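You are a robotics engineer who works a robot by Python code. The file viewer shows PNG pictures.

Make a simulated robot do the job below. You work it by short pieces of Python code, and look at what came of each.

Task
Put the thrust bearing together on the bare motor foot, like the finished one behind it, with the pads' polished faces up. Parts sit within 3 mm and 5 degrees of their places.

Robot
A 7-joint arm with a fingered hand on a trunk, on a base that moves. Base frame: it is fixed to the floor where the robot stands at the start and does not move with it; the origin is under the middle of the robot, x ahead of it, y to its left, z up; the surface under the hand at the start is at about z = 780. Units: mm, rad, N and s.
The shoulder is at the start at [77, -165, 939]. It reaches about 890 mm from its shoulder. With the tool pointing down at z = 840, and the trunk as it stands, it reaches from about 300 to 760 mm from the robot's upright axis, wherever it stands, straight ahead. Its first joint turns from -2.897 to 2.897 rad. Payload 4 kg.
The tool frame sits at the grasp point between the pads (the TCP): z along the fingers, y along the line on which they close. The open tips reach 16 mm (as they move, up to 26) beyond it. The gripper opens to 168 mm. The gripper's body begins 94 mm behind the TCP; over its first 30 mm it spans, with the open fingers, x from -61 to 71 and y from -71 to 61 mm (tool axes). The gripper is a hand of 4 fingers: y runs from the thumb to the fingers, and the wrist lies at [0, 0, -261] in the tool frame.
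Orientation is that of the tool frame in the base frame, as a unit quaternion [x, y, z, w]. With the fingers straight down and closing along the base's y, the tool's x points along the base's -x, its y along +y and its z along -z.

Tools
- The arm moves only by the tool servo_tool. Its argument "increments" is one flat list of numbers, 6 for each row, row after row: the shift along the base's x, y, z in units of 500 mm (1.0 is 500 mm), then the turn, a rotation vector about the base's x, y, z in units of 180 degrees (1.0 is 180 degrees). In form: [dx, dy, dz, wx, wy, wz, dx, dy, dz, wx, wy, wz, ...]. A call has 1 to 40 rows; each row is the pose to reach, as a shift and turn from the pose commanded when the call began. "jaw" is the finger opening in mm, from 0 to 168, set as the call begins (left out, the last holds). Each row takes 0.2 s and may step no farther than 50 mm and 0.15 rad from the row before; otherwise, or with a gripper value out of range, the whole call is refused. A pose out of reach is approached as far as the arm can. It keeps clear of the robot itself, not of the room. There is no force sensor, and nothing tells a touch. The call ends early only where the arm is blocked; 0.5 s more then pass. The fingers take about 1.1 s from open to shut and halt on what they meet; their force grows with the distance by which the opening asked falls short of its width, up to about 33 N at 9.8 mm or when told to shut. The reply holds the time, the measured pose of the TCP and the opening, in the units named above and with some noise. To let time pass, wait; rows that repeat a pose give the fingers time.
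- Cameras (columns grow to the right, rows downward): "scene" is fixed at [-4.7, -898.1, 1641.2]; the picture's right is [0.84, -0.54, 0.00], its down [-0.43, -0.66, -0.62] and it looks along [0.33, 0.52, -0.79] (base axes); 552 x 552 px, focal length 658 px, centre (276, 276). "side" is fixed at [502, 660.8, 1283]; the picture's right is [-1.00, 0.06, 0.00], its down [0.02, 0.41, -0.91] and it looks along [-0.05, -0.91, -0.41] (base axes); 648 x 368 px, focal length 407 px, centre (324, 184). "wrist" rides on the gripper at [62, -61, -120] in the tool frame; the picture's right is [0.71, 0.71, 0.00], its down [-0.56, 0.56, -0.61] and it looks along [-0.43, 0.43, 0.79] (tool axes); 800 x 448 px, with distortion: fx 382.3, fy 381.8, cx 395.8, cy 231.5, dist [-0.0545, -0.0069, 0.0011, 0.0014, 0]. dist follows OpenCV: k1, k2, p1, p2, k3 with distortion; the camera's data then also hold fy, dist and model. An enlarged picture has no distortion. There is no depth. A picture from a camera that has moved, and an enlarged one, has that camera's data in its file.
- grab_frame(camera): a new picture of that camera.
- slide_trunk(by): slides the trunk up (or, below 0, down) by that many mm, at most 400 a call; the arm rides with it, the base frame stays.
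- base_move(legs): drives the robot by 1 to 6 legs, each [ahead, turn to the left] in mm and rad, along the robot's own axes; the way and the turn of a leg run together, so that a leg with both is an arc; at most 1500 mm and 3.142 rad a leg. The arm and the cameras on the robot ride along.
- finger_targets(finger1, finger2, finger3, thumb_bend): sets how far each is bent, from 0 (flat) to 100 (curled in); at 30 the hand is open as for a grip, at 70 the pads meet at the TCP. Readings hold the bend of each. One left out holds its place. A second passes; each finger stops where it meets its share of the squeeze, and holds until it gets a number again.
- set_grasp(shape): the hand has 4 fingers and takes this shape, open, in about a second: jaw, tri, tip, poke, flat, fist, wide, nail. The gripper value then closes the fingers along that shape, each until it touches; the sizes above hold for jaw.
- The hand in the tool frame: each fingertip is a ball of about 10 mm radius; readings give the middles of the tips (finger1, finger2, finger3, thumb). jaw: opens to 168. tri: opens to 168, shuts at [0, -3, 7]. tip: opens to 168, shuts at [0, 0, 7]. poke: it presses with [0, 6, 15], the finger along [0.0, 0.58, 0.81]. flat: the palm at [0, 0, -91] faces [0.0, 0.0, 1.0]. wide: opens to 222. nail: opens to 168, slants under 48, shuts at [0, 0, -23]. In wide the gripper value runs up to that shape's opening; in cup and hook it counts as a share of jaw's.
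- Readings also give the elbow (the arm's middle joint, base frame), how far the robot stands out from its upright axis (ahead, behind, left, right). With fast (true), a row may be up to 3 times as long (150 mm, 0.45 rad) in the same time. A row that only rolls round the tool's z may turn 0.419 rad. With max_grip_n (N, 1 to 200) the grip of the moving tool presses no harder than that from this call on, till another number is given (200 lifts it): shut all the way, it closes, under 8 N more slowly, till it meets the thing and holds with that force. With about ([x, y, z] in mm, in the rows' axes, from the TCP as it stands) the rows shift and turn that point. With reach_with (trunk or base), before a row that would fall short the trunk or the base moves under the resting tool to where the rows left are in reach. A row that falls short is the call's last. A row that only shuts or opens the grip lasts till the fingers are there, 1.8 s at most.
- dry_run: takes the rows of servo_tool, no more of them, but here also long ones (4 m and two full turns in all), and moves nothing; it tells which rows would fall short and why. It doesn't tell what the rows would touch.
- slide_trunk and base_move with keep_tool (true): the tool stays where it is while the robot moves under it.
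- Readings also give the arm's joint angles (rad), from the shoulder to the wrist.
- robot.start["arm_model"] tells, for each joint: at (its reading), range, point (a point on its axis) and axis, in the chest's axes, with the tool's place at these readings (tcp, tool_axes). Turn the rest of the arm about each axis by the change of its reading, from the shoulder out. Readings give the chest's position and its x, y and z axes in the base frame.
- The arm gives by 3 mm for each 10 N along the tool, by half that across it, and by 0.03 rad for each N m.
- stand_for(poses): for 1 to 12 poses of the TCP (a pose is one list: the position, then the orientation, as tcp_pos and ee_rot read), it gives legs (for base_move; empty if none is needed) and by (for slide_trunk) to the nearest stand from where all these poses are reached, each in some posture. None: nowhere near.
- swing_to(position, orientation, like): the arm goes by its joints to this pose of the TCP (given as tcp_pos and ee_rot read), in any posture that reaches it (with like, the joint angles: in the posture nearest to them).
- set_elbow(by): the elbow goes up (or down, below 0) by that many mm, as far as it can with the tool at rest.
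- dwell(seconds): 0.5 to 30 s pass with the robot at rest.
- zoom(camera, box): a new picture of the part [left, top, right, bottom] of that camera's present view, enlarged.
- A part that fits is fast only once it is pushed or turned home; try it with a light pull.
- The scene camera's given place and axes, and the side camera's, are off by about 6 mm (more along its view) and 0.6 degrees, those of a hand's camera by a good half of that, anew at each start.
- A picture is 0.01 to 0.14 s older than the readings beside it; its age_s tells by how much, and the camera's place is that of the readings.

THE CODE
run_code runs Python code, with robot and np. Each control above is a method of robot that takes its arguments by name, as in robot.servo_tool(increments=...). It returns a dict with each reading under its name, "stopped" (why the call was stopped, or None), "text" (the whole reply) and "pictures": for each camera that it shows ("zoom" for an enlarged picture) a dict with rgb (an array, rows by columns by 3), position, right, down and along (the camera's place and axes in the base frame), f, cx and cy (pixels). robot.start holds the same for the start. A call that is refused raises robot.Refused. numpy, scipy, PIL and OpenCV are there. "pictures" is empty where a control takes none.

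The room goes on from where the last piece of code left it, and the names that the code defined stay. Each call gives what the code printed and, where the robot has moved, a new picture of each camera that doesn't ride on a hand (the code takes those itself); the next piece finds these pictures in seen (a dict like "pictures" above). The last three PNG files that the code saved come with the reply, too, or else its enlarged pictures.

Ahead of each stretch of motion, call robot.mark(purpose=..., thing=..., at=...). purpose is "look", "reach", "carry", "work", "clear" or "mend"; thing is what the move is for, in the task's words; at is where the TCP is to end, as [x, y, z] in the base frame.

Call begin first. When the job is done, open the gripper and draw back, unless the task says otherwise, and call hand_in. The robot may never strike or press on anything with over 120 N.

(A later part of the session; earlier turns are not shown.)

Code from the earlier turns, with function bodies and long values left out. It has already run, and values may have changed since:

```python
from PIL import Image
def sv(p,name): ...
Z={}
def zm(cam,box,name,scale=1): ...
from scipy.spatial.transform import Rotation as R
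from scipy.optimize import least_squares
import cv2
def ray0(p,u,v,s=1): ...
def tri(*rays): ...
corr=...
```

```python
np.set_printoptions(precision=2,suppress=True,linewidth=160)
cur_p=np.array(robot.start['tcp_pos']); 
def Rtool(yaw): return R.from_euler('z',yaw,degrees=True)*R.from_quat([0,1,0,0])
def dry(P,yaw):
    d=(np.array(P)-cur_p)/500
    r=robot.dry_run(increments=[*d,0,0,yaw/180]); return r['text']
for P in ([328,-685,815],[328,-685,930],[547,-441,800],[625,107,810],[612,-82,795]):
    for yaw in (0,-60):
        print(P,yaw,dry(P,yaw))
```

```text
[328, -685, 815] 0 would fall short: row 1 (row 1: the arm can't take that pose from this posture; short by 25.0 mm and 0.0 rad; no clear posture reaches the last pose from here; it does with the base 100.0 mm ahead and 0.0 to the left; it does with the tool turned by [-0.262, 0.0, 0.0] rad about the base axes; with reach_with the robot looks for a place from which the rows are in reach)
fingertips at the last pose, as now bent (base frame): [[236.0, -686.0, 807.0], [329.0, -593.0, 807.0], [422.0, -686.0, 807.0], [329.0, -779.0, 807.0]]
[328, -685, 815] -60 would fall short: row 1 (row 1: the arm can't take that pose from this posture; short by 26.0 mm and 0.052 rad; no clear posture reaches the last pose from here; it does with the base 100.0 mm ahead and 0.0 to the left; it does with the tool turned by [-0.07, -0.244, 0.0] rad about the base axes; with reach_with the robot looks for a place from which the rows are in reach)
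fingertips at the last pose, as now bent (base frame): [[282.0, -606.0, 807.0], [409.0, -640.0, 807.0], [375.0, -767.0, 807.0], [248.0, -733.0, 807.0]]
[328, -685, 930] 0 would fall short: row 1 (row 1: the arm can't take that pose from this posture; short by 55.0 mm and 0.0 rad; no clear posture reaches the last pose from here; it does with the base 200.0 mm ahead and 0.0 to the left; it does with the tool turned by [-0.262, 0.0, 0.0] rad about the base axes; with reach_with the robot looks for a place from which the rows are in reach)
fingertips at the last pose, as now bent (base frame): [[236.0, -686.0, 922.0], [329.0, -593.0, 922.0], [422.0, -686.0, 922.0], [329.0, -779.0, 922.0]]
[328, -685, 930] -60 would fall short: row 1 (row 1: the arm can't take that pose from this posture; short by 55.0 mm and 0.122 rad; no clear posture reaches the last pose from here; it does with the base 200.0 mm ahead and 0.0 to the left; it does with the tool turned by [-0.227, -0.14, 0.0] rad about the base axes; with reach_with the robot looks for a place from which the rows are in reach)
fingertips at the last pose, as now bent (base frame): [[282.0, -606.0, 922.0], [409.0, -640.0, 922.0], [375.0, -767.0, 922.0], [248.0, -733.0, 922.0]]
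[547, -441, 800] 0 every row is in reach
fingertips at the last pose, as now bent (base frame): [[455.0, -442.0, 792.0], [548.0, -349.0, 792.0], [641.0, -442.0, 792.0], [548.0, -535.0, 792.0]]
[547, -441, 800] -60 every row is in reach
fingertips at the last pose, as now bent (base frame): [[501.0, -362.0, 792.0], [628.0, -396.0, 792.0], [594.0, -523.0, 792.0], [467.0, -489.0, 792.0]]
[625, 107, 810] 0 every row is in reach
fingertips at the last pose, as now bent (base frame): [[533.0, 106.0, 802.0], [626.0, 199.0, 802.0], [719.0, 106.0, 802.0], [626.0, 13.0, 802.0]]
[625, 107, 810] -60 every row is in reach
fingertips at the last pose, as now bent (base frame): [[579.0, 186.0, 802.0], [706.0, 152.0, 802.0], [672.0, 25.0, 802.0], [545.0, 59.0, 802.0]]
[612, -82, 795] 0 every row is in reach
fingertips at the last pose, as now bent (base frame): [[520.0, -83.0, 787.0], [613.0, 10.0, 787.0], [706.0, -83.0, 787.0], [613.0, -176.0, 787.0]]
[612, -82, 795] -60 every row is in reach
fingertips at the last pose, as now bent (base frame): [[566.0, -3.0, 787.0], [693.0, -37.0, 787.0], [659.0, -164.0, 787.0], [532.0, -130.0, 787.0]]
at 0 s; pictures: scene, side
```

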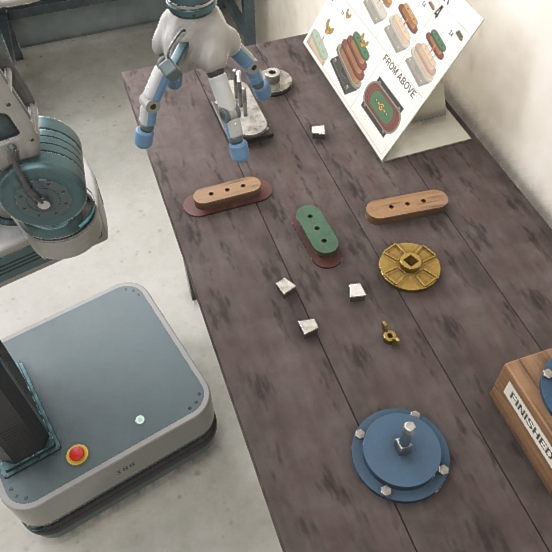

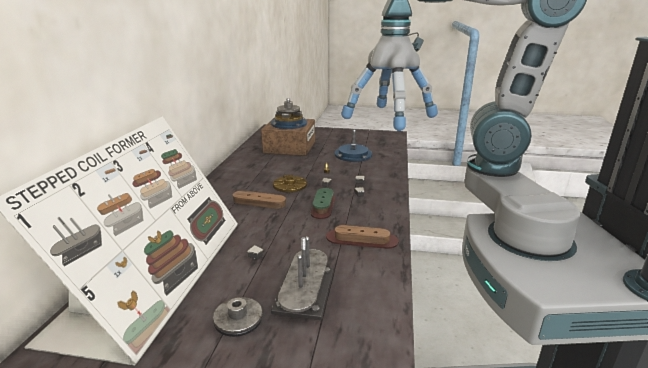

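```python
S0=zm('scene',[0,0,552,552],'S0',2); D0=zm('side',[0,0,648,368],'D0',2)
def onz(r,z): o,d=r; return o+d*(z-o[2])/d[2]
for uv in [(122,73),(285,551),(200,310)]: print('edge',onz(ray0(S0,*uv),780))
for uv in [(408,130),(414,367)]: print('edge side',onz(ray0(D0,*uv),780))
print('leg foot',onz(ray0(S0,194,298),0))
for uv in [(133,283),(212,405),(35,515)]:
    print('base',[onz(ray0(S0,*uv),z) for z in (200,250,300)])
poses=[[328,-685,815],[328,-723,930],[366,-685,930],[547,-441,800],[625,107,810],[612,-82,795],[337,-451,795],[350,-366,795]]
print(robot.stand_for(poses=[p+[0,1,0,0] for p in poses])['text'])
```

```text
edge [379.53 323.69 780.  ]
edge [ 131.94 -706.18  780.  ]
edge [ 219.24 -324.89  780.  ]
edge side [  57.56 -969.47  780.  ]
edge side [342.71 227.38 780.  ]
leg foot [428.18 243.99   0.  ]
base [array([258.26, 240.82, 200.  ]), array([249.13, 201.31, 250.  ]), array([240.01, 161.8 , 300.  ])]
base [array([ 260.19, -200.15,  200.  ]), array([ 251.  , -224.36,  250.  ]), array([ 241.81, -248.58,  300.  ])]
base [array([-190.73, -221.98,  200.  ]), array([-184.28, -245.43,  250.  ]), array([-177.82, -268.89,  300.  ])]
legs: [[0.0, -1.571], [225.0, 0.0], [0.0, 2.618]]
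by: 0.0
at 0 s; pictures: scene, side, S0.png, D0.png
```

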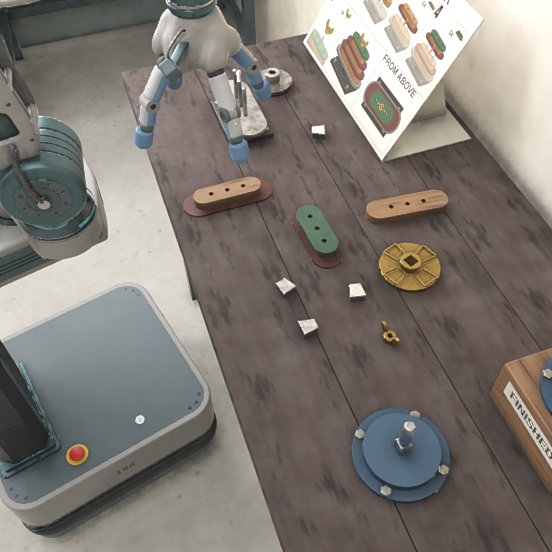

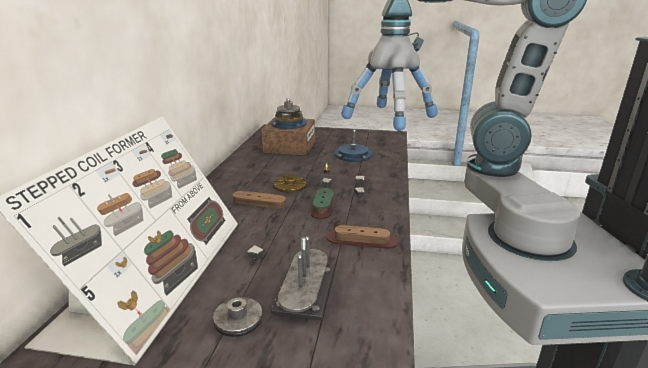

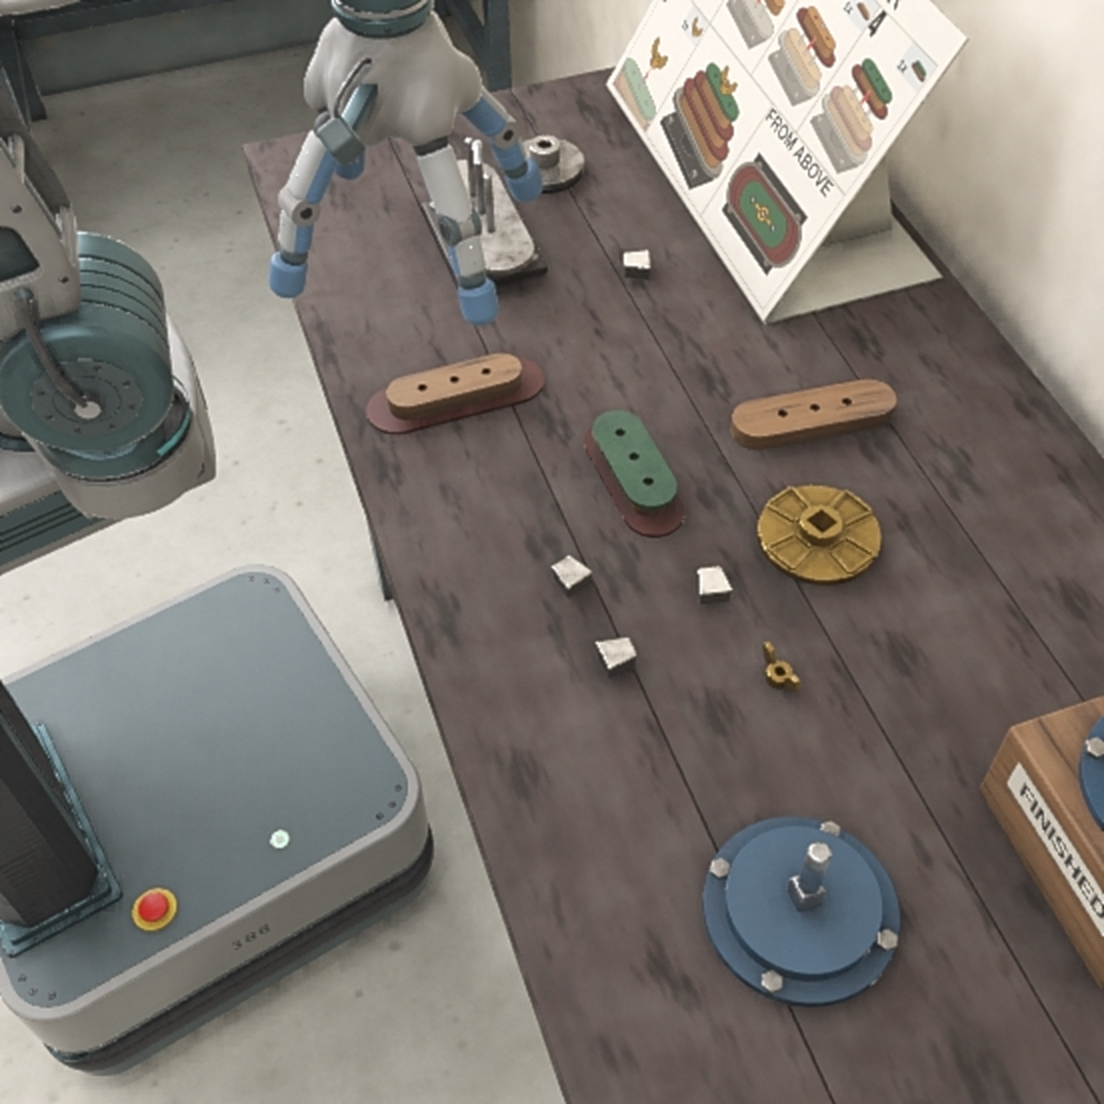

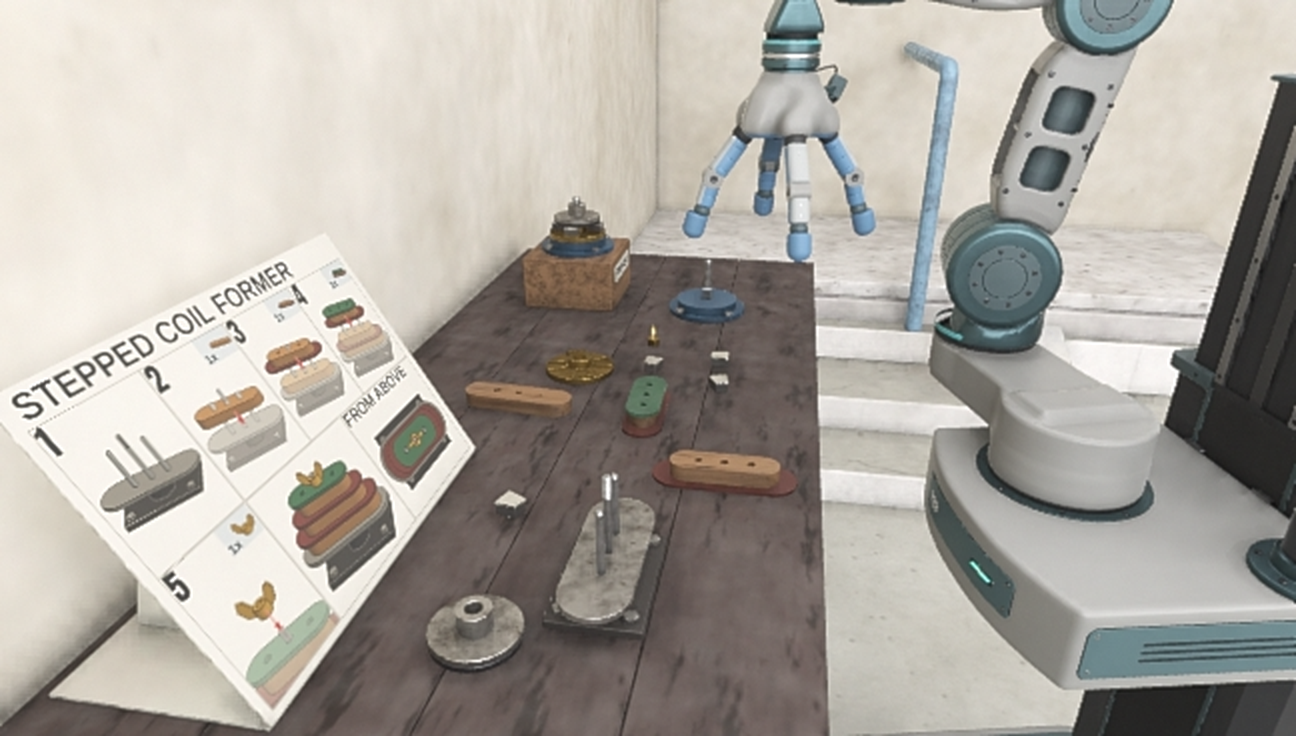

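```python
o,d=ray0(D0,1066,482,2); t=(0-o[1])/d[1]; print('ring centre',o+d*t); zc=(o+d*t)[2]
for uv in [(936,431),(932,465),(1078,615),(1295,612),(1272,560)]: print(uv,onz(ray0(D0,*uv,2),zc))
zm('scene',[180,160,460,280],'wood',2)
zm('side',[225,175,405,255],'wood_s',2)
```

```text
ring centre [ 52.38   0.   847.86]
(936, 431) [ 141.46 -109.06  847.86]
(932, 465) [172.59 -38.84 847.86]
(1078, 615) [142.36 185.6  847.86]
(1295, 612) [-28.17 191.66 847.86]
(1272, 560) [-58.69 128.86 847.86]
at 0 s; pictures: wood.png, wood_s.png
```

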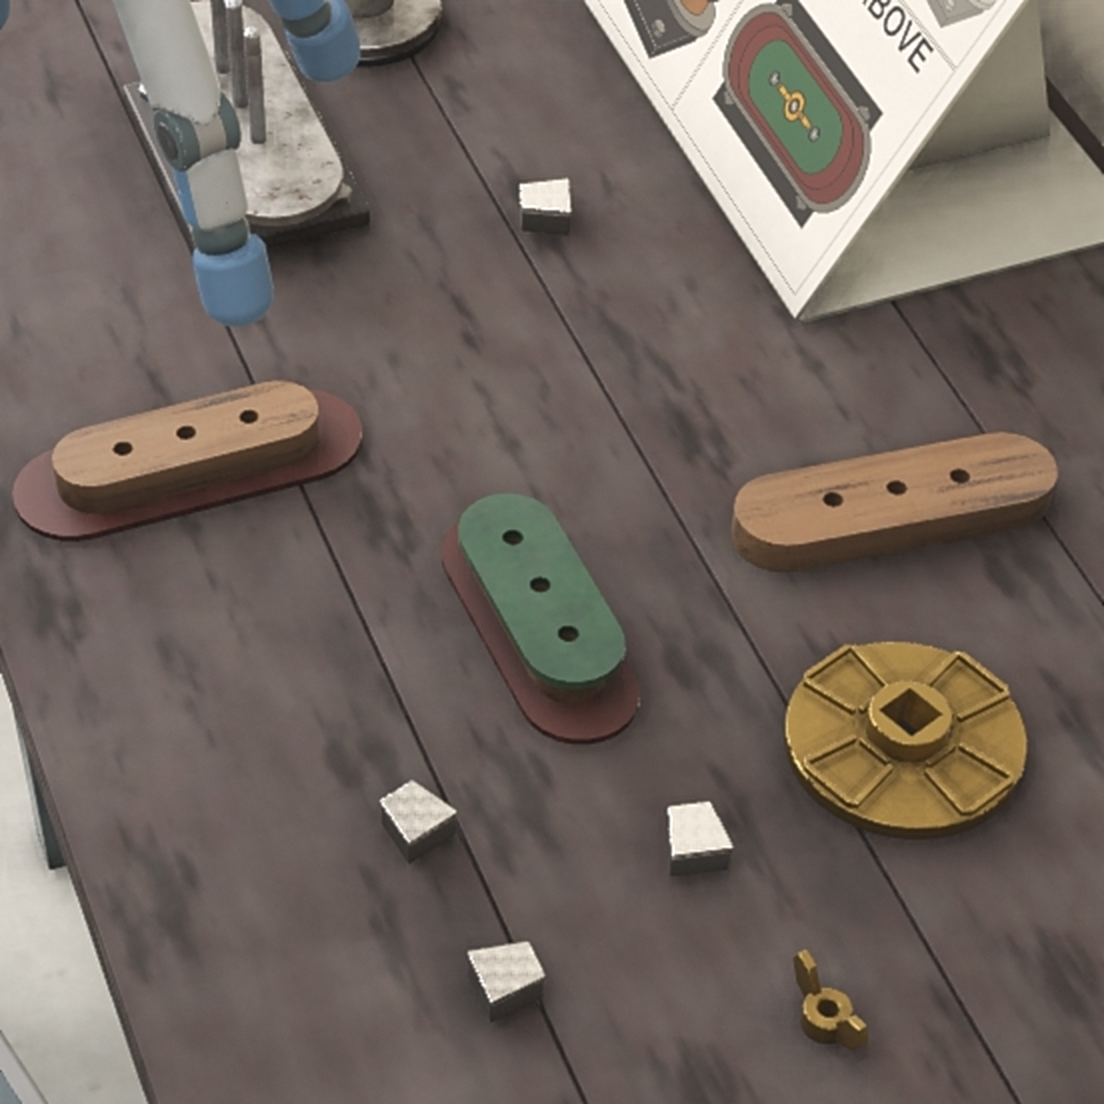

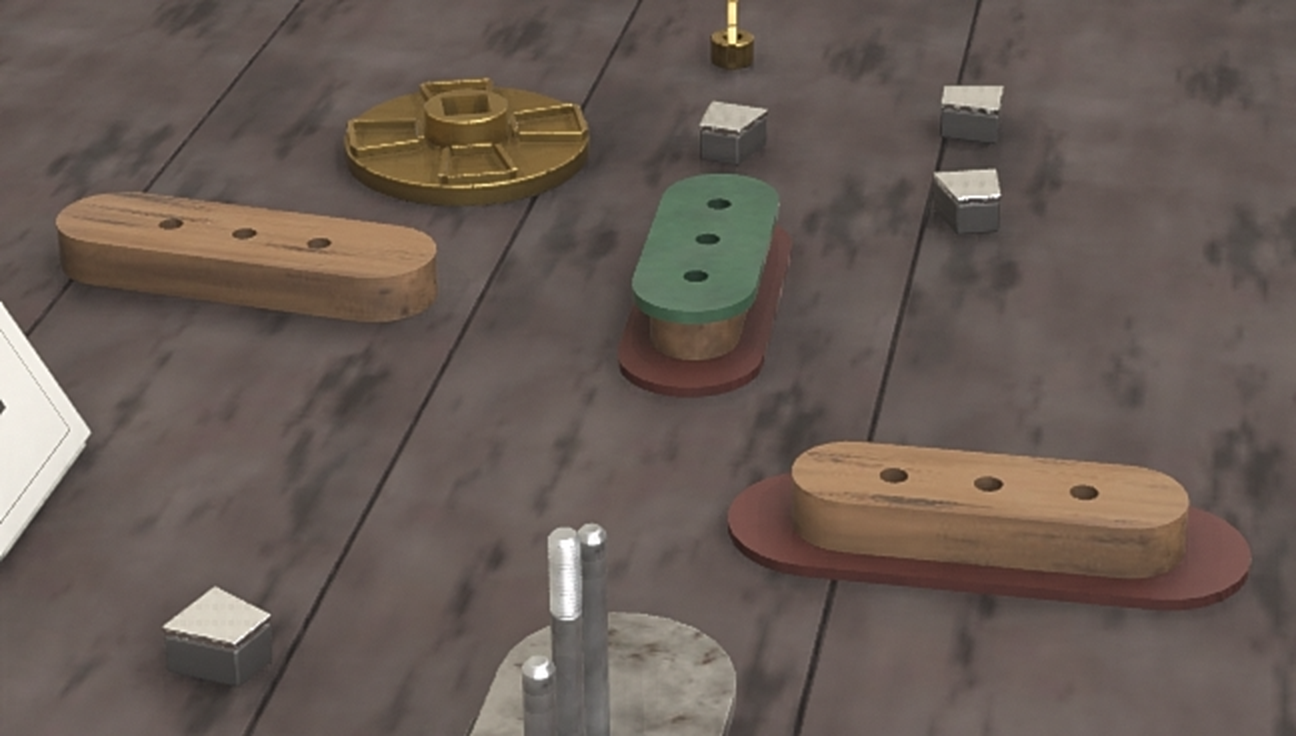

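```python
lib='''
def camM(p):
    M=np.array([p['right'],p['down'],p['along']],float).T
    u,s,vt=np.linalg.svd(M); return u@vt
'''
exec(lib)
# nominal wrist mount (tool frame)
WP=np.array([62,-61,-120.])
print(camM(Z['w0a']))
Rt0=R.from_quat([0,1,0,0]).as_matrix()
print('mount axes if tool is exactly down',Rt0.T@camM(Z['w0a']))
am=robot.start['arm_model']
np.set_printoptions(precision=4,suppress=True,linewidth=160)
T0=np.array(am['tool_axes']).T
print(T0.T@camM(Z['w0a']))
print(np.array(am['tcp'])+np.array(robot.start['chest position']))
print(robot.start['text'])
```

```text
[[-0.71  0.56  0.43]
 [ 0.71  0.56  0.44]
 [-0.    0.62 -0.79]]
mount axes if tool is exactly down [[ 0.71 -0.56 -0.43]
 [ 0.71  0.56  0.44]
 [ 0.   -0.62  0.79]]
[[ 0.7084 -0.5562 -0.4344]
 [ 0.7058  0.5593  0.4348]
 [ 0.0011 -0.6146  0.7888]]
[ 306.4 -220.  1052.6]
time_s: 0.0
tcp_pos: [305.6, -217.6, 1054.6]
ee_rot: [0.0, 1.0, 0.001, 0.0]
finger_gap: 168.1
shape: jaw
bend: [30.0, 30.0, 30.0, 30.0]
fingertips: [[93.0, 0.0, 6.5], [0.2, 93.0, 7.4], [-93.3, 0.1, 6.8], [-0.6, -93.1, 7.2]]
joint angles: [1.463, -1.145, -0.326, 1.901, -0.272, 1.567, -1.616]
elbow: [31.8, -149.1, 1275.9]
trunk travel left (down, up): [-503.0, 87.0]
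robot x, y, heading: [-1.6, 0.5, -0.001]
stands out: [411.0, 255.0, 267.0, 324.0]
chest position: [-0.0, -1.4, 1021.4]
chest axes: [[1.0, 0.0, 0.0], [0.0, 1.0, 0.0], [0.0, 0.0, 1.0]]
at 0 s; pictures: none, as the robot has not moved
```

```python
np.set_printoptions(precision=2,suppress=True,linewidth=160)
# observations: (image name, scale, point name, u, v)
CAM={}
for k in Z:
    pos=Z[k]['position']
    CAM[k]='scene' if abs(pos[1]+898.1)<.2 else 'side' if abs(pos[1]-660.8)<.2 else 'wrist'
OBS=[]
def ob(img,s,**kw):
    for k,uv in kw.items(): OBS.append((img,k,(uv[0]+0.5)/s-0.5,(uv[1]+0.5)/s-0.5))
for k,v in corr.items():
    for i,(a,b) in enumerate(v):
        ob('pads',2,**{f'{k}{i}':a}); ob('pads_s',2,**{f'{k}{i}':b})
for i,(a,b) in enumerate([((549,388),(585,311)),((650,470),(578,265)),((555,539),(696,257)),((454,457),(707,302))]):
    ob('car',2,**{f'sq{i}':a}); ob('car_s',2,**{f'sq{i}':b})
ob('w0c',1.5,sq1=(381,425),sq2=(395,340))
ob('foot',2,shaft=(596,282),b0=(139,357),b1=(647,181)); ob('foot_s',2,shaft=(683,86),b0=(872,574),b1=(426,546))
ob('run2',1.5,run=(400,122),D0=(618,424),D1=(685,416),D2=(689,462),D3=(619,457),p0=(243,208),p1=(214,114),p2=(191,109))
ob('run',2,run=(445,484),D0=(572,174),D1=(511,159),D2=(555,125),D3=(604,150),p0=(877,76),p1=(852,78),p2=(831,190))
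ob('w0a',1.5,run=(647,606),D0=(253,264),D1=(177,289),D2=(144,228),D3=(233,223),p0=(737,475),p1=(802,601),p2=(852,600))
ob('wood',2,h0=(122,448.5),h1=(186,432.5),h2=(248.5,416.5),g0=(512.5,537),g1=(540,584.5),g2=(568,633.5),k0=(832.5,499),k1=(896.5,487.5),k2=(959.5,476))
ob('wood_s',2,h0=(1084,492),h1=(988,483.5),h2=(893.5,475.5),g0=(695.5,275.5),g1=(707.5,239),g2=(719,203.5),k0=(318.5,243),k1=(244.5,233),k2=(170.5,223.5))
ob('w0b',1.5,h0=(936,465.5),h1=(849,514),h2=(766,560.5),g0=(290,399.5),g1=(206,310.5),g2=(115.5,214))
# knuckle discs: finger index angle, side sign
HOBS=[('h0',2,0,-1,(195,597)),('h0',2,180,+1,(890,327)),('h0s',2,180,-1,(322,291)),('h0s',2,0,+1,(1017,283)),('h0s',2,90,+1,(689,353)),('h0',2,270,+1,(672,660)),('h0s',2,270,-1,(547,215))]
def cam_corr(p,c,par):
    M=camM(p); o=np.array(p['position'],float)
    x=par[c]
    return o+M@x[3:6], M@R.from_rotvec(x[:3]/1000).as_matrix()
def projc(p,o,M,X):
    q=(np.atleast_2d(X)-o)@M
    return np.c_[p['cx']+p['f']*q[:,0]/q[:,2],p['cy']+p['f']*q[:,1]/q[:,2]]
names=sorted({o[1] for o in OBS})
X0=np.array([tri(*[ray0(Z[o[0]],o[2],o[3]) for o in OBS if o[1]==n])[0] for n in names])
Ms={k:camM(Z[k]) for k in Z}
tcp0=np.array([305.5,-218.2,1054.4]); Rh=(R.from_euler('z',0.001)*R.from_quat([0,1,0.0005,0])).as_matrix()
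def unpack(x): return {'scene':x[:6],'side':x[6:12],'wrist':x[12:18]},x[18:21],x[21],x[22:].reshape(-1,3)
def res(x):
    par,kn,zp,X=unpack(x); r=[]
    cams={k:cam_corr(Z[k],CAM[k],par) for k in {o[0] for o in OBS}|{'h0','h0s'}}
    for img,n,u,v in OBS:
        r+=list((projc(Z[img],*cams[img],X[names.index(n)])[0]-[u,v])/0.7)
    for img,s,a,sg,uv in HOBS:
        q=R.from_euler('z',a,degrees=True).apply([kn[0],sg*kn[1],kn[2]])
        r+=list((projc(Z[img],*cams[img],tcp0+Rh@q)[0]-(np.array(uv)+.5)/s+.5)/(1.5 if a!=270 else 6))
    for c,k in (('scene',1),('side',1),('wrist',.55)):
        r+=list(par[c][:3]/(7*k))+list(par[c][3:]/(np.array([4,4,7])*k))
    for n in names:
        if n[0] in 'ABCD': r.append((X[names.index(n),2]-zp)/0.2)
    r.append((zp-797)/4)
    return np.array(r)
sol=least_squares(res,np.r_[np.zeros(18),80,12,-48,797,X0.ravel()],loss='soft_l1')
PAR,kn,zp,X=unpack(sol.x); print(PAR,kn,zp,np.sqrt(np.mean(sol.fun**2)))
cov=np.linalg.inv(sol.jac.T@sol.jac); sd=np.sqrt(np.diag(cov)); print(sd[:22])
PT=dict(zip(names,X))
for i,n in enumerate(names): print(n,X[i],sd[22+3*i:25+3*i])
print(sol.fun[2*len(OBS):2*len(OBS)+14])
print([(o[0],o[1],sol.fun[2*i:2*i+2]) for i,o in enumerate(OBS) if abs(sol.fun[2*i:2*i+2]).max()>1.5])
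```

```text
{'scene': array([-2.31, -9.93,  4.34,  1.18,  3.56, -1.75]), 'side': array([ 1.15,  1.45,  3.43,  0.48, -0.48,  5.21]), 'wrist': array([-3.51,  3.55,  4.19,  0.53,  3.06,  1.61])} [ 76.31  10.52 -51.74] 795.9271605149465 0.5228061836230422
[1.51 2.28 2.49 2.33 2.28 5.49 1.35 2.52 1.85 2.44 2.48 5.36 1.77 2.72 2.56 0.96 1.77 2.19 0.53 0.59 2.44 2.77]
A0 [ 332.54 -357.12  795.94] [0.77 1.23 2.77]
A1 [ 349.27 -355.14  796.  ] [0.8  1.23 2.77]
A2 [ 355.52 -378.63  795.95] [0.85 1.32 2.77]
A3 [ 330.85 -381.09  795.84] [0.82 1.32 2.77]
B0 [ 343.93 -446.88  795.79] [0.97 1.58 2.78]
B1 [ 340.33 -463.29  796.05] [0.98 1.65 2.78]
B2 [ 316.15 -462.58  796.03] [0.95 1.63 2.78]
B3 [ 321.42 -437.76  795.73] [0.9  1.53 2.78]
C0 [ 429.53 -423.59  795.92] [1.16 1.54 2.78]
C1 [ 445.02 -430.29  795.74] [1.26 1.59 2.79]
C2 [ 438.7  -453.8   796.09] [1.25 1.68 2.79]
C3 [ 416.   -443.95  796.03] [1.15 1.61 2.78]
D0 [599.76 -68.87 795.86] [1.82 1.72 2.78]
D1 [622.14 -78.28 796.  ] [1.93 1.72 2.78]
D2 [609.02 -99.32 795.95] [1.85 1.63 2.78]
D3 [590.36 -83.14 795.86] [1.76 1.65 2.78]
b0 [ 290.05 -636.66  793.47] [1.33 2.47 2.86]
b1 [ 371.6  -655.73  794.02] [1.47 2.58 2.87]
g0 [ 454.58 -273.51  807.58] [1.12 1.19 2.76]
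g1 [ 448.74 -303.04  807.47] [1.12 1.22 2.77]
g2 [ 442.74 -332.38  807.58] [1.12 1.28 2.77]
h0 [ 340.46 -127.33  802.13] [0.72 1.2  2.75]
h1 [ 369.69 -134.24  802.14] [0.78 1.2  2.75]
h2 [ 398.89 -141.04  802.12] [0.87 1.21 2.75]
k0 [ 592.1  -325.83  798.93] [1.85 1.62 2.83]
k1 [ 620.33 -335.96  799.01] [2.   1.68 2.84]
k2 [ 648.77 -345.8   798.99] [2.16 1.76 2.86]
p0 [495.99  11.34 880.75] [1.31 1.82 2.56]
p1 [503.07  40.5  898.27] [1.37 1.96 2.53]
p2 [510.08  69.83 880.47] [1.44 2.1  2.57]
run [618.3  105.74 812.82] [2.   2.4  2.75]
shaft [ 321.2  -686.47  872.74] [1.42 2.7  2.69]
sq0 [ 548.16 -431.68  802.66] [1.7  1.72 2.8 ]
sq1 [ 550.08 -450.43  802.63] [1.71 1.78 2.8 ]
sq2 [ 531.38 -452.76  802.67] [1.63 1.77 2.8 ]
sq3 [ 529.2  -434.13  802.71] [1.6  1.69 2.8 ]
[-0.04 -0.45  0.28  0.23  0.18  0.45  0.09 -0.26 -0.03  0.02  0.25  0.01  0.25 -0.03]
[('pads_s', 'C1', array([-1.03, -3.92]))]
at 0 s; pictures: none, as the robot has not moved
```

```python
from scipy.ndimage import map_coordinates, gaussian_filter
def cam(k): return cam_corr(Z[k],CAM[k],PAR)
def prj(k,X): return projc(Z[k],*cam(k),X)
def ray(k,u,v,s=1):
    p=Z[k]; o,M=cam(k); u=(u+.5)/s-.5; v=(v+.5)/s-.5
    d=M@np.array([(u-p['cx'])/p['f'],(v-p['cy'])/p['f'],1]); return o,d/np.linalg.norm(d)
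def rz(a): a=np.radians(a); return np.array([[np.cos(a),-np.sin(a),0],[np.sin(a),np.cos(a),0],[0,0,1]])
def circ(r,z,a0=0,a1=360,n=72):
    a=np.radians(np.linspace(a0,a1,n)); return np.c_[r*np.cos(a),r*np.sin(a),np.full(n,z)]
def seg(a,b,n=10,m=0.1): t=np.linspace(m,1-m,n)[:,None]; return np.array(a)*(1-t)+np.array(b)*t
def overlay(k,curves,name,s=2,crop=None):
    im=cv2.resize(Z[k]['rgb'],None,fx=s,fy=s,interpolation=cv2.INTER_CUBIC).copy()
    for c in curves:
        uv=(prj(k,c)+.5)*s-.5
        for u,v in uv:
            if abs(u)<1e4 and abs(v)<1e4: cv2.circle(im,(int(round(u*16)),int(round(v*16))),20,(255,0,0),-1,cv2.LINE_AA,4)
    if crop: im=im[crop[1]:crop[3],crop[0]:crop[2]]
    Image.fromarray(im).save(name+'.png')
def fitcirc(rays,z0,fixz=False):
    def f(x):
        P=np.array([onz(r,z0 if fixz else x[3]) for r in rays]); return np.linalg.norm(P[:,:2]-x[:2],axis=1)-x[2]
    P=np.array([onz(r,z0) for r in rays]); s=least_squares(f,[*P[:,:2].mean(0),30,z0]); return s.x,np.abs(s.fun).max()
cc=np.mean([PT[f'sq{i}'] for i in range(4)],0); print('carrier centre',cc)
for a,b in [((238,359),(757,451)),((373,264),(590,461)),((700,287),(364,397)),((840,399),(353,323)),((716,764),(698,222)),((858,657),(538,232)),((236,617),(940,350)),((383,737),(915,285))]:
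    x,e=tri(ray('car',*a,2),ray('car_s',*b,2)); print((x-[cc[0],cc[1],0])@rz(5.6),e)
zw=791.5
for a in [(378,452),(385,533),(406,541),(488,607),(484,621),(605,630),(608,624),(690,566),(697,566),(695,474)]:
    print(a,(onz(ray('car',*a,2),zw)-[cc[0],cc[1],0])@rz(5.6))
print('plate',fitcirc([ray('car',*a,2) for a in [(173,497),(200,398),(500,250),(620,260),(904,560),(560,815),(450,797),(680,797)]]+[ray('car_s',*a,2) for a in [(640,493),(500,480),(800,474),(332,378),(957,365),(430,274),(800,250)]],789))
print('plate bottom',fitcirc([ray('car',*a,2) for a in [(560,850),(400,819),(700,828),(250,718)]]+[ray('car_s',*a,2) for a in [(640,541),(500,528),(800,521)]],780))
print('hub',fitcirc([ray('car',*a,2) for a in [(426,460),(545,369),(677,470),(555,561)]],802.67,True))
print('foot top',fitcirc([ray('foot',*a,2) for a in [(168,470),(490,166),(887,540),(560,842),(300,748),(780,290)]]+[ray('foot_s',*a,2) for a in [(404,440),(946,450),(670,537),(600,356),(500,515),(850,517)]],800))
print('flange top',fitcirc([ray('foot',*a,2) for a in [(66,520),(470,124),(968,590),(560,978)]]+[ray('foot_s',*a,2) for a in [(328,510),(1017,522),(670,634)]],790))
print('flange bot',fitcirc([ray('foot',*a,2) for a in [(560,997),(300,917),(750,955)]]+[ray('foot_s',*a,2) for a in [(670,674),(500,655),(850,660)]],780))
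for k in 'ABCD':
    P=np.array([PT[f'{k}{i}'] for i in range(4)]); print(k,P.mean(0),[round(np.linalg.norm(P[i]-P[(i+1)%4]),2) for i in range(4)])
```

```text
carrier centre [ 539.7  -442.25  802.67]
[-13.91  45.3  792.95] [0.0, 0.0]
[ 12.25  45.74 793.57] [0.33, 0.33]
[ 45.58  14.43 792.8 ] [0.34, 0.34]
[ 45.75 -12.39 793.61] [0.03, 0.03]
[-12.89 -45.83 792.93] [0.34, 0.34]
[ 14.13 -45.31 793.53] [0.26, 0.26]
[-46.21  12.27 793.17] [0.04, 0.04]
[-45.11 -14.75 792.95] [0.18, 0.18]
(378, 452) [ -9.52  21.83 791.5 ]
(385, 533) [-18.91  10.94 791.5 ]
(406, 541) [-17.66   8.13 791.5 ]
(488, 607) [-17.09  -7.07 791.5 ]
(484, 621) [-19.24  -8.46 791.5 ]
(605, 630) [ -7.52 -19.82 791.5 ]
(608, 624) [ -6.46 -19.34 791.5 ]
(690, 566) [  9.54 -19.22 791.5 ]
(697, 566) [ 10.29 -19.82 791.5 ]
(695, 474) [ 21.83  -8.27 791.5 ]
plate (array([ 539.76, -442.01,   50.06,  789.48]), np.float64(1.2701939155210482))
plate bottom (array([ 538.44, -443.02,   47.02,  779.16]), np.float64(0.25286972432088817))
hub (array([ 539.51, -442.33,   16.98,  802.67]), np.float64(0.027768060505756864))
foot top (array([ 321.38, -686.71,   51.9 ,  802.25]), np.float64(0.9064066642550728))
flange top (array([ 321.34, -686.89,   65.79,  788.36]), np.float64(0.19461888672327632))
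flange bot (array([ 321.43, -688.65,   63.7 ,  778.91]), np.float64(0.2856017135534046))
A [ 342.04 -368.    795.93] [np.float64(16.85), np.float64(24.31), np.float64(24.79), np.float64(24.03)]
B [ 330.46 -452.63  795.9 ] [np.float64(16.8), np.float64(24.2), np.float64(25.38), np.float64(24.29)]
C [ 432.31 -437.91  795.95] [np.float64(16.88), np.float64(24.35), np.float64(24.74), np.float64(24.45)]
D [605.32 -82.4  795.92] [np.float64(24.28), np.float64(24.8), np.float64(24.7), np.float64(17.09)]
at 0 s; pictures: none, as the robot has not moved
```

```python
_G={}
def gimg(k,sig=0.8):
    if (k,sig) not in _G or _G[(k,sig)][0] is not Z[k]:
        im=Z[k]['rgb'].astype(float); _G[(k,sig)]=(Z[k],np.stack([gaussian_filter(im[...,c],sig) for c in range(3)],-1))
    return _G[(k,sig)][1]
def edges(k,curve,w,thr=2.0):
    uv=prj(k,curve); t=np.gradient(uv,axis=0); t/=np.linalg.norm(t,axis=1)[:,None]+1e-9; n=np.c_[-t[:,1],t[:,0]]
    s=np.arange(-w-1,w+1.01,0.25); im=gimg(k); H,W=im.shape[:2]
    prof=0
    for dt in (-1.5,0,1.5):
        P=uv[:,None,:]+s[None,:,None]*n[:,None,:]+dt*t[:,None,:]
        prof=prof+np.stack([map_coordinates(im[...,c],[P[...,1],P[...,0]],order=1,mode='nearest') for c in range(3)],-1)/3
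    g=np.linalg.norm(prof[:,8:]-prof[:,:-8],axis=2)/2; ss=s[4:-4]
    gw=g*np.exp(-0.5*(ss/(1.2*w))**2)
    i=gw.argmax(1); ar=np.arange(len(uv))
    ok=(g[ar,i]>thr)&(i>0)&(i<len(ss)-1)&(uv[:,0]>2)&(uv[:,0]<W-3)&(uv[:,1]>2)&(uv[:,1]<H-3)
    return uv+ss[i][:,None]*n,n,ok
def efit(model,x0,free,ws=(5,3,2),prior=None,verbose=True,mask=None):
    # model(x dict)-> list of (img, curve)
    x=dict(x0)
    for w in ws:
        cs=model(x); E=[edges(k,c,w) for k,c in cs]
        if mask is not None: E=[(e,n,ok&mask(k,e,c)) for (k,c),(e,n,ok) in zip(cs,E)]
        def f(v):
            y=dict(x); y.update(zip(free,v)); r=[]
            for (k,c),(e,n,ok) in zip(model(y),E): r.append((((prj(k,c)-e)*n).sum(1))[ok])
            if prior: r.append(np.array([(y[q]-m)/s for q,(m,s) in prior.items()]))
            return np.concatenate(r)
        s=least_squares(f,[x[q] for q in free],loss='cauchy',f_scale=max(0.5,w/4)); x.update(zip(free,map(float,s.x)))
    if verbose:
        sd=np.sqrt(np.diag(np.linalg.pinv(s.jac.T@s.jac)))
        print({q:(round(x[q],2),round(float(d),2)) for q,d in zip(free,sd)},'n',len(s.fun),'med',round(float(np.median(np.abs(s.fun))),2))
    return x
def place(x,c):
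    Rm=R.from_rotvec(np.radians([x.get('tx',0),x.get('ty',0),0])).as_matrix()@rz(x.get('a',0))
    return c@Rm.T+np.array([x['x'],x['y'],x['z']])
def azim(k,x): o=cam(k)[0]; return np.degrees(np.arctan2(o[1]-x['y'],o[0]-x['x']))-x.get('a',0)
def carrier_curves(x,k,n=1):
    az=azim(k,x); c=[circ(x['rh'],x['hh'],n=60)]
    s=x['s']/2
    for q in range(4): c.append(seg([s,-s,x['hh']],[s,s,x['hh']])@rz(90*q).T)
    c.append(circ(x['rp'],0,az-70,az+70,40))
    for q in range(4):
        a=45+90*q; c.append(circ(x['rp'],x['hp'],a-22,a+22,14))
    for q in range(4):
        Q=rz(90*q).T; zz=x['hw']
        c.append(seg([x['ro'],-x['wo'],zz],[x['ro'],x['wo'],zz])@Q)
        for sg in (1,-1): c.append(seg([x['ro'],sg*x['wo'],zz],[25,sg*(x['wo']-(x['ro']-25)*x['sl']),zz])@Q)
    return [place(x,v) for v in c]
CAR=dict(x=539.6,y=-442.3,z=779.7,a=5.6,rh=17,hh=23,s=18.9,rp=50,hp=9.7,hw=13.3,ro=45.6,wo=13.4,sl=1/6)
mc=lambda x:[(k,c) for k in ('car','car_s') for c in carrier_curves(x,k)]
CAR=efit(mc,CAR,list(CAR),ws=(3,2,2))
overlay('car',carrier_curves(CAR,'car'),'o1'); overlay('car_s',carrier_curves(CAR,'car_s'),'o2')
def foot_curves(x,k):
    az=azim(k,x); c=[circ(x['r1'],x['h1'],az-150,az+150,60),circ(x['r0'],0,az-60,az+60,30),circ(x['r0'],x['h0'],az-100,az+100,40),circ(x['r1'],x['h0'],az-30,az+30,15)]
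    o=cam(k)[0]
    for sg in (1,-1):
        v=rz(az+90*sg)@[x['rs'],0,0]; c.append(seg(v+[0,0,x['h1']+30],v+[0,0,x['ht']-5],15))
    s=x['s']/2
    for q in range(4):
        if np.cos(np.radians(az-90*q))>0.3:
            Q=rz(90*q).T
            c.append(seg([s,-s,x['h1']],[s,s,x['h1']])@Q)
    for q in range(4):
        if np.cos(np.radians(az-90*q-45))>-0.6:
            c.append(seg([s,s,x['h1']],[s,s,x['h1']+15])@rz(90*q).T)
    return [place(x,v) for v in c]
FOOT=dict(x=321.3,y=-686.7,z=779.7,a=-13,r1=52,h1=22.5,r0=66,h0=8.6,rs=7.3,ht=93,s=17.3)
mf=lambda x:[(k,c) for k in ('foot','foot_s') for c in foot_curves(x,k)]
FOOT=efit(mf,FOOT,[q for q in FOOT if q!='ht'],ws=(4,3,2,2))
overlay('foot',foot_curves(FOOT,'foot'),'o3')
```

```text
{'x': (539.72, 0.03), 'y': (-442.01, 0.03), 'z': (780.93, 0.1), 'a': (6.76, 0.06), 'rh': (17.03, 0.06), 'hh': (21.35, 0.12), 's': (18.88, 0.12), 'rp': (50.03, 0.05), 'hp': (8.22, 0.11), 'hw': (12.37, 0.12), 'ro': (45.61, 0.05), 'wo': (13.21, 0.09), 'sl': (0.17, 0.01)} n 626 med 0.27
{'x': (321.09, 0.04), 'y': (-686.73, 0.05), 'z': (780.16, 0.1), 'a': (-12.41, 0.53), 'r1': (51.79, 0.05), 'h1': (22.35, 0.13), 'r0': (65.72, 0.06), 'h0': (8.08, 0.13), 'rs': (7.47, 0.06), 's': (17.34, 0.15)} n 415 med 0.26
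at 0 s; pictures: o1.png, o2.png, o3.png
```

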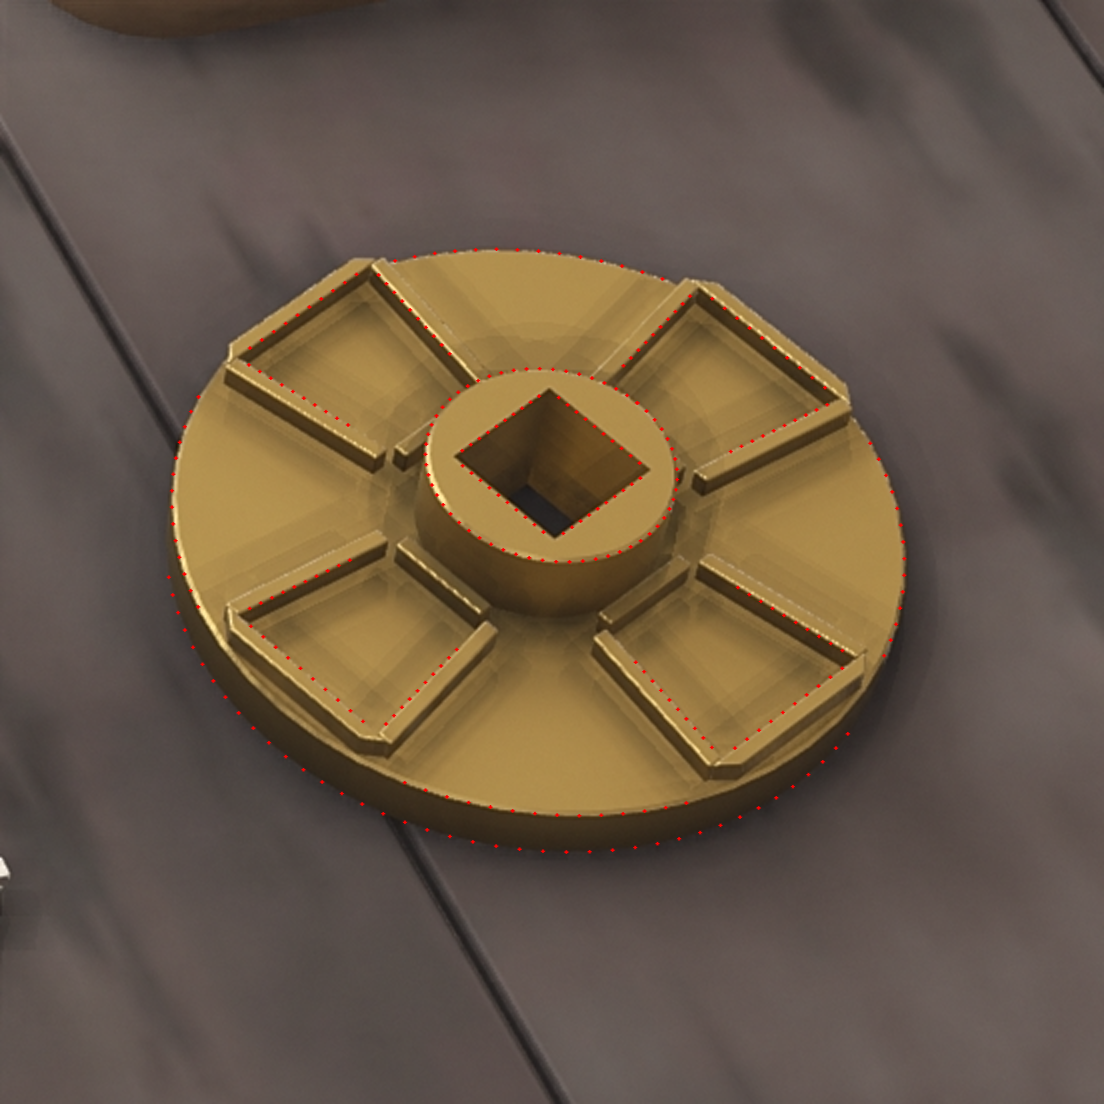

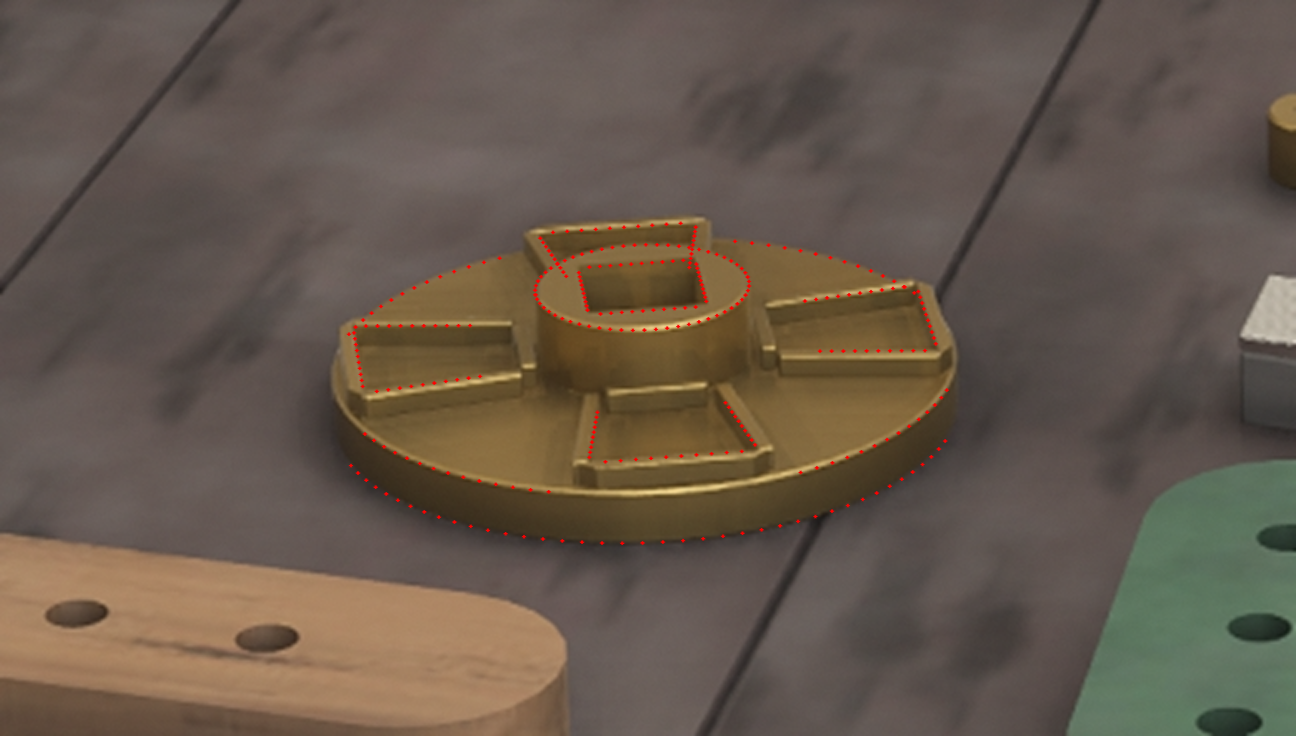

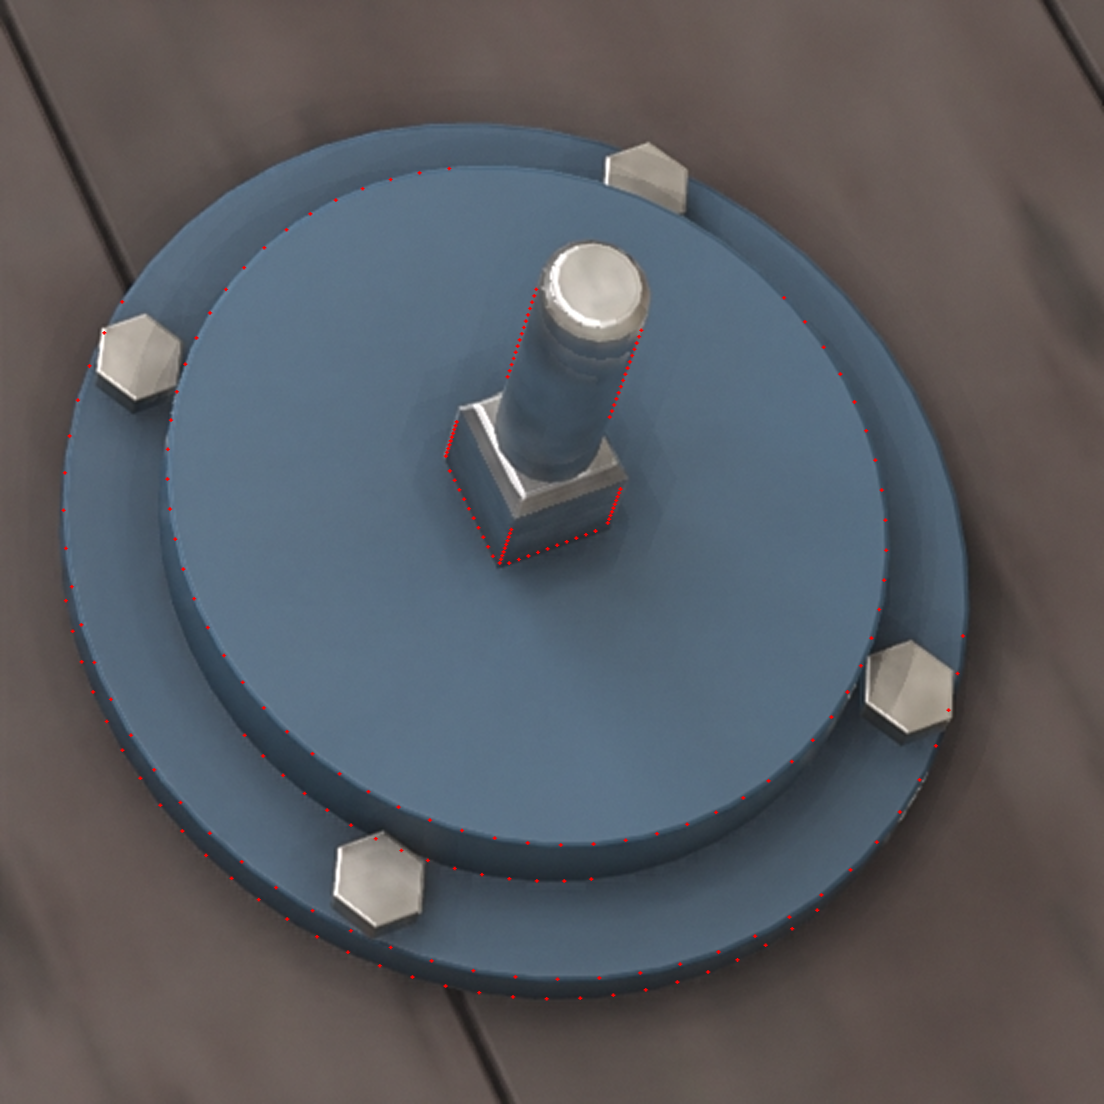

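```python
# fingertip visuals
for uv,ax in [((742,696),(0,93)),((228,582),(93,0)),((1058,567),(-93,0)),((568,473),(0,-93))]:
    o,d=ray('h0s',*uv,2); t=(tcp0[1]+ax[1]-o[1])/d[1]; print('tip bottom',o+d*t-tcp0)
for uv,ax in [((683,630),(0,93)),((803,630),(0,93)),((171,525),(93,0)),((281,538),(93,0)),((1005,525),(-93,0)),((1116,515),(-93,0))]:
    o,d=ray('h0s',*uv,2); t=(tcp0[1]+ax[1]-o[1])/d[1]; print('tip side',o+d*t-tcp0)
for uv in [(768,321),(607,85),(943,278)]: print('sign',onz(ray('S0',*uv,2),780))
print('sign corner',tri(ray('S0',768,321,2),ray('D0',475,448,2)),tri(ray('S0',607,85,2),ray('D0',272,727,2)),tri(ray('S0',968,40,2),ray('D0',327,233,2)))
zm('side',[202,290,272,340],'run_s',2);CAM['run_s']='side'
zm('scene',[245,52,305,112],'run_c',2);CAM['run_c']='scene'
zm('wrist',[365,312,435,365],'run_w',1);CAM['run_w']='wrist'
def runner_curves(x,k):
    az=azim(k,x)
    c=[circ(x['rb'],x['hh'],n=40),circ(x['rh'],x['hh'],n=50),circ(x['rp'],x['hp'],az-140,az+140,60),circ(x['rp'],0,az-70,az+70,30),circ(x['rh'],x['hp'],az-70,az+70,20)]
    return [place(x,v) for v in c]
RUN=dict(x=618.3,y=105.7,z=780,rb=8.3,rh=16,hh=32.8,rp=41,hp=13)
mr=lambda x:[(k,c) for k in ('run_s','run_w','run_c') for c in runner_curves(x,k)]
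RUN=efit(mr,RUN,list(RUN),ws=(8,5,3,2))
overlay('run_s',runner_curves(RUN,'run_s'),'o1');overlay('run_w',runner_curves(RUN,'run_w'),'o2',s=1.5)
```

```text
tip bottom [ -1.61  93.   -15.24]
tip bottom [ 94.28   0.   -15.  ]
tip bottom [-95.77   0.   -15.01]
tip bottom [ -0.62 -93.   -14.62]
tip side [11.62 93.   -1.02]
tip side [-13.18  93.    -1.49]
tip side [107.38   0.    -1.69]
tip side [82.53  0.   -5.1 ]
tip side [-82.48   0.    -5.03]
tip side [-107.85    0.     -3.17]
sign [ 670.24 -209.69  780.  ]
sign [762.83 202.8  780.  ]
sign [ 852.55 -254.91  780.  ]
sign corner (array([ 664.05, -214.79,  785.91]), [1.24, 1.24]) (array([758.38, 196.26, 785.14]), [0.11, 0.11]) (array([ 806.86, -247.7 , 1045.71]), [0.04, 0.04])
{'x': (618.53, 0.04), 'y': (105.92, 0.03), 'z': (780.19, 0.08), 'rb': (8.0, 0.04), 'rh': (15.93, 0.04), 'hh': (32.05, 0.09), 'rp': (40.88, 0.04), 'hp': (12.05, 0.08)} n 531 med 0.39
at 0 s; pictures: run_w.png, o1.png, o2.png
```

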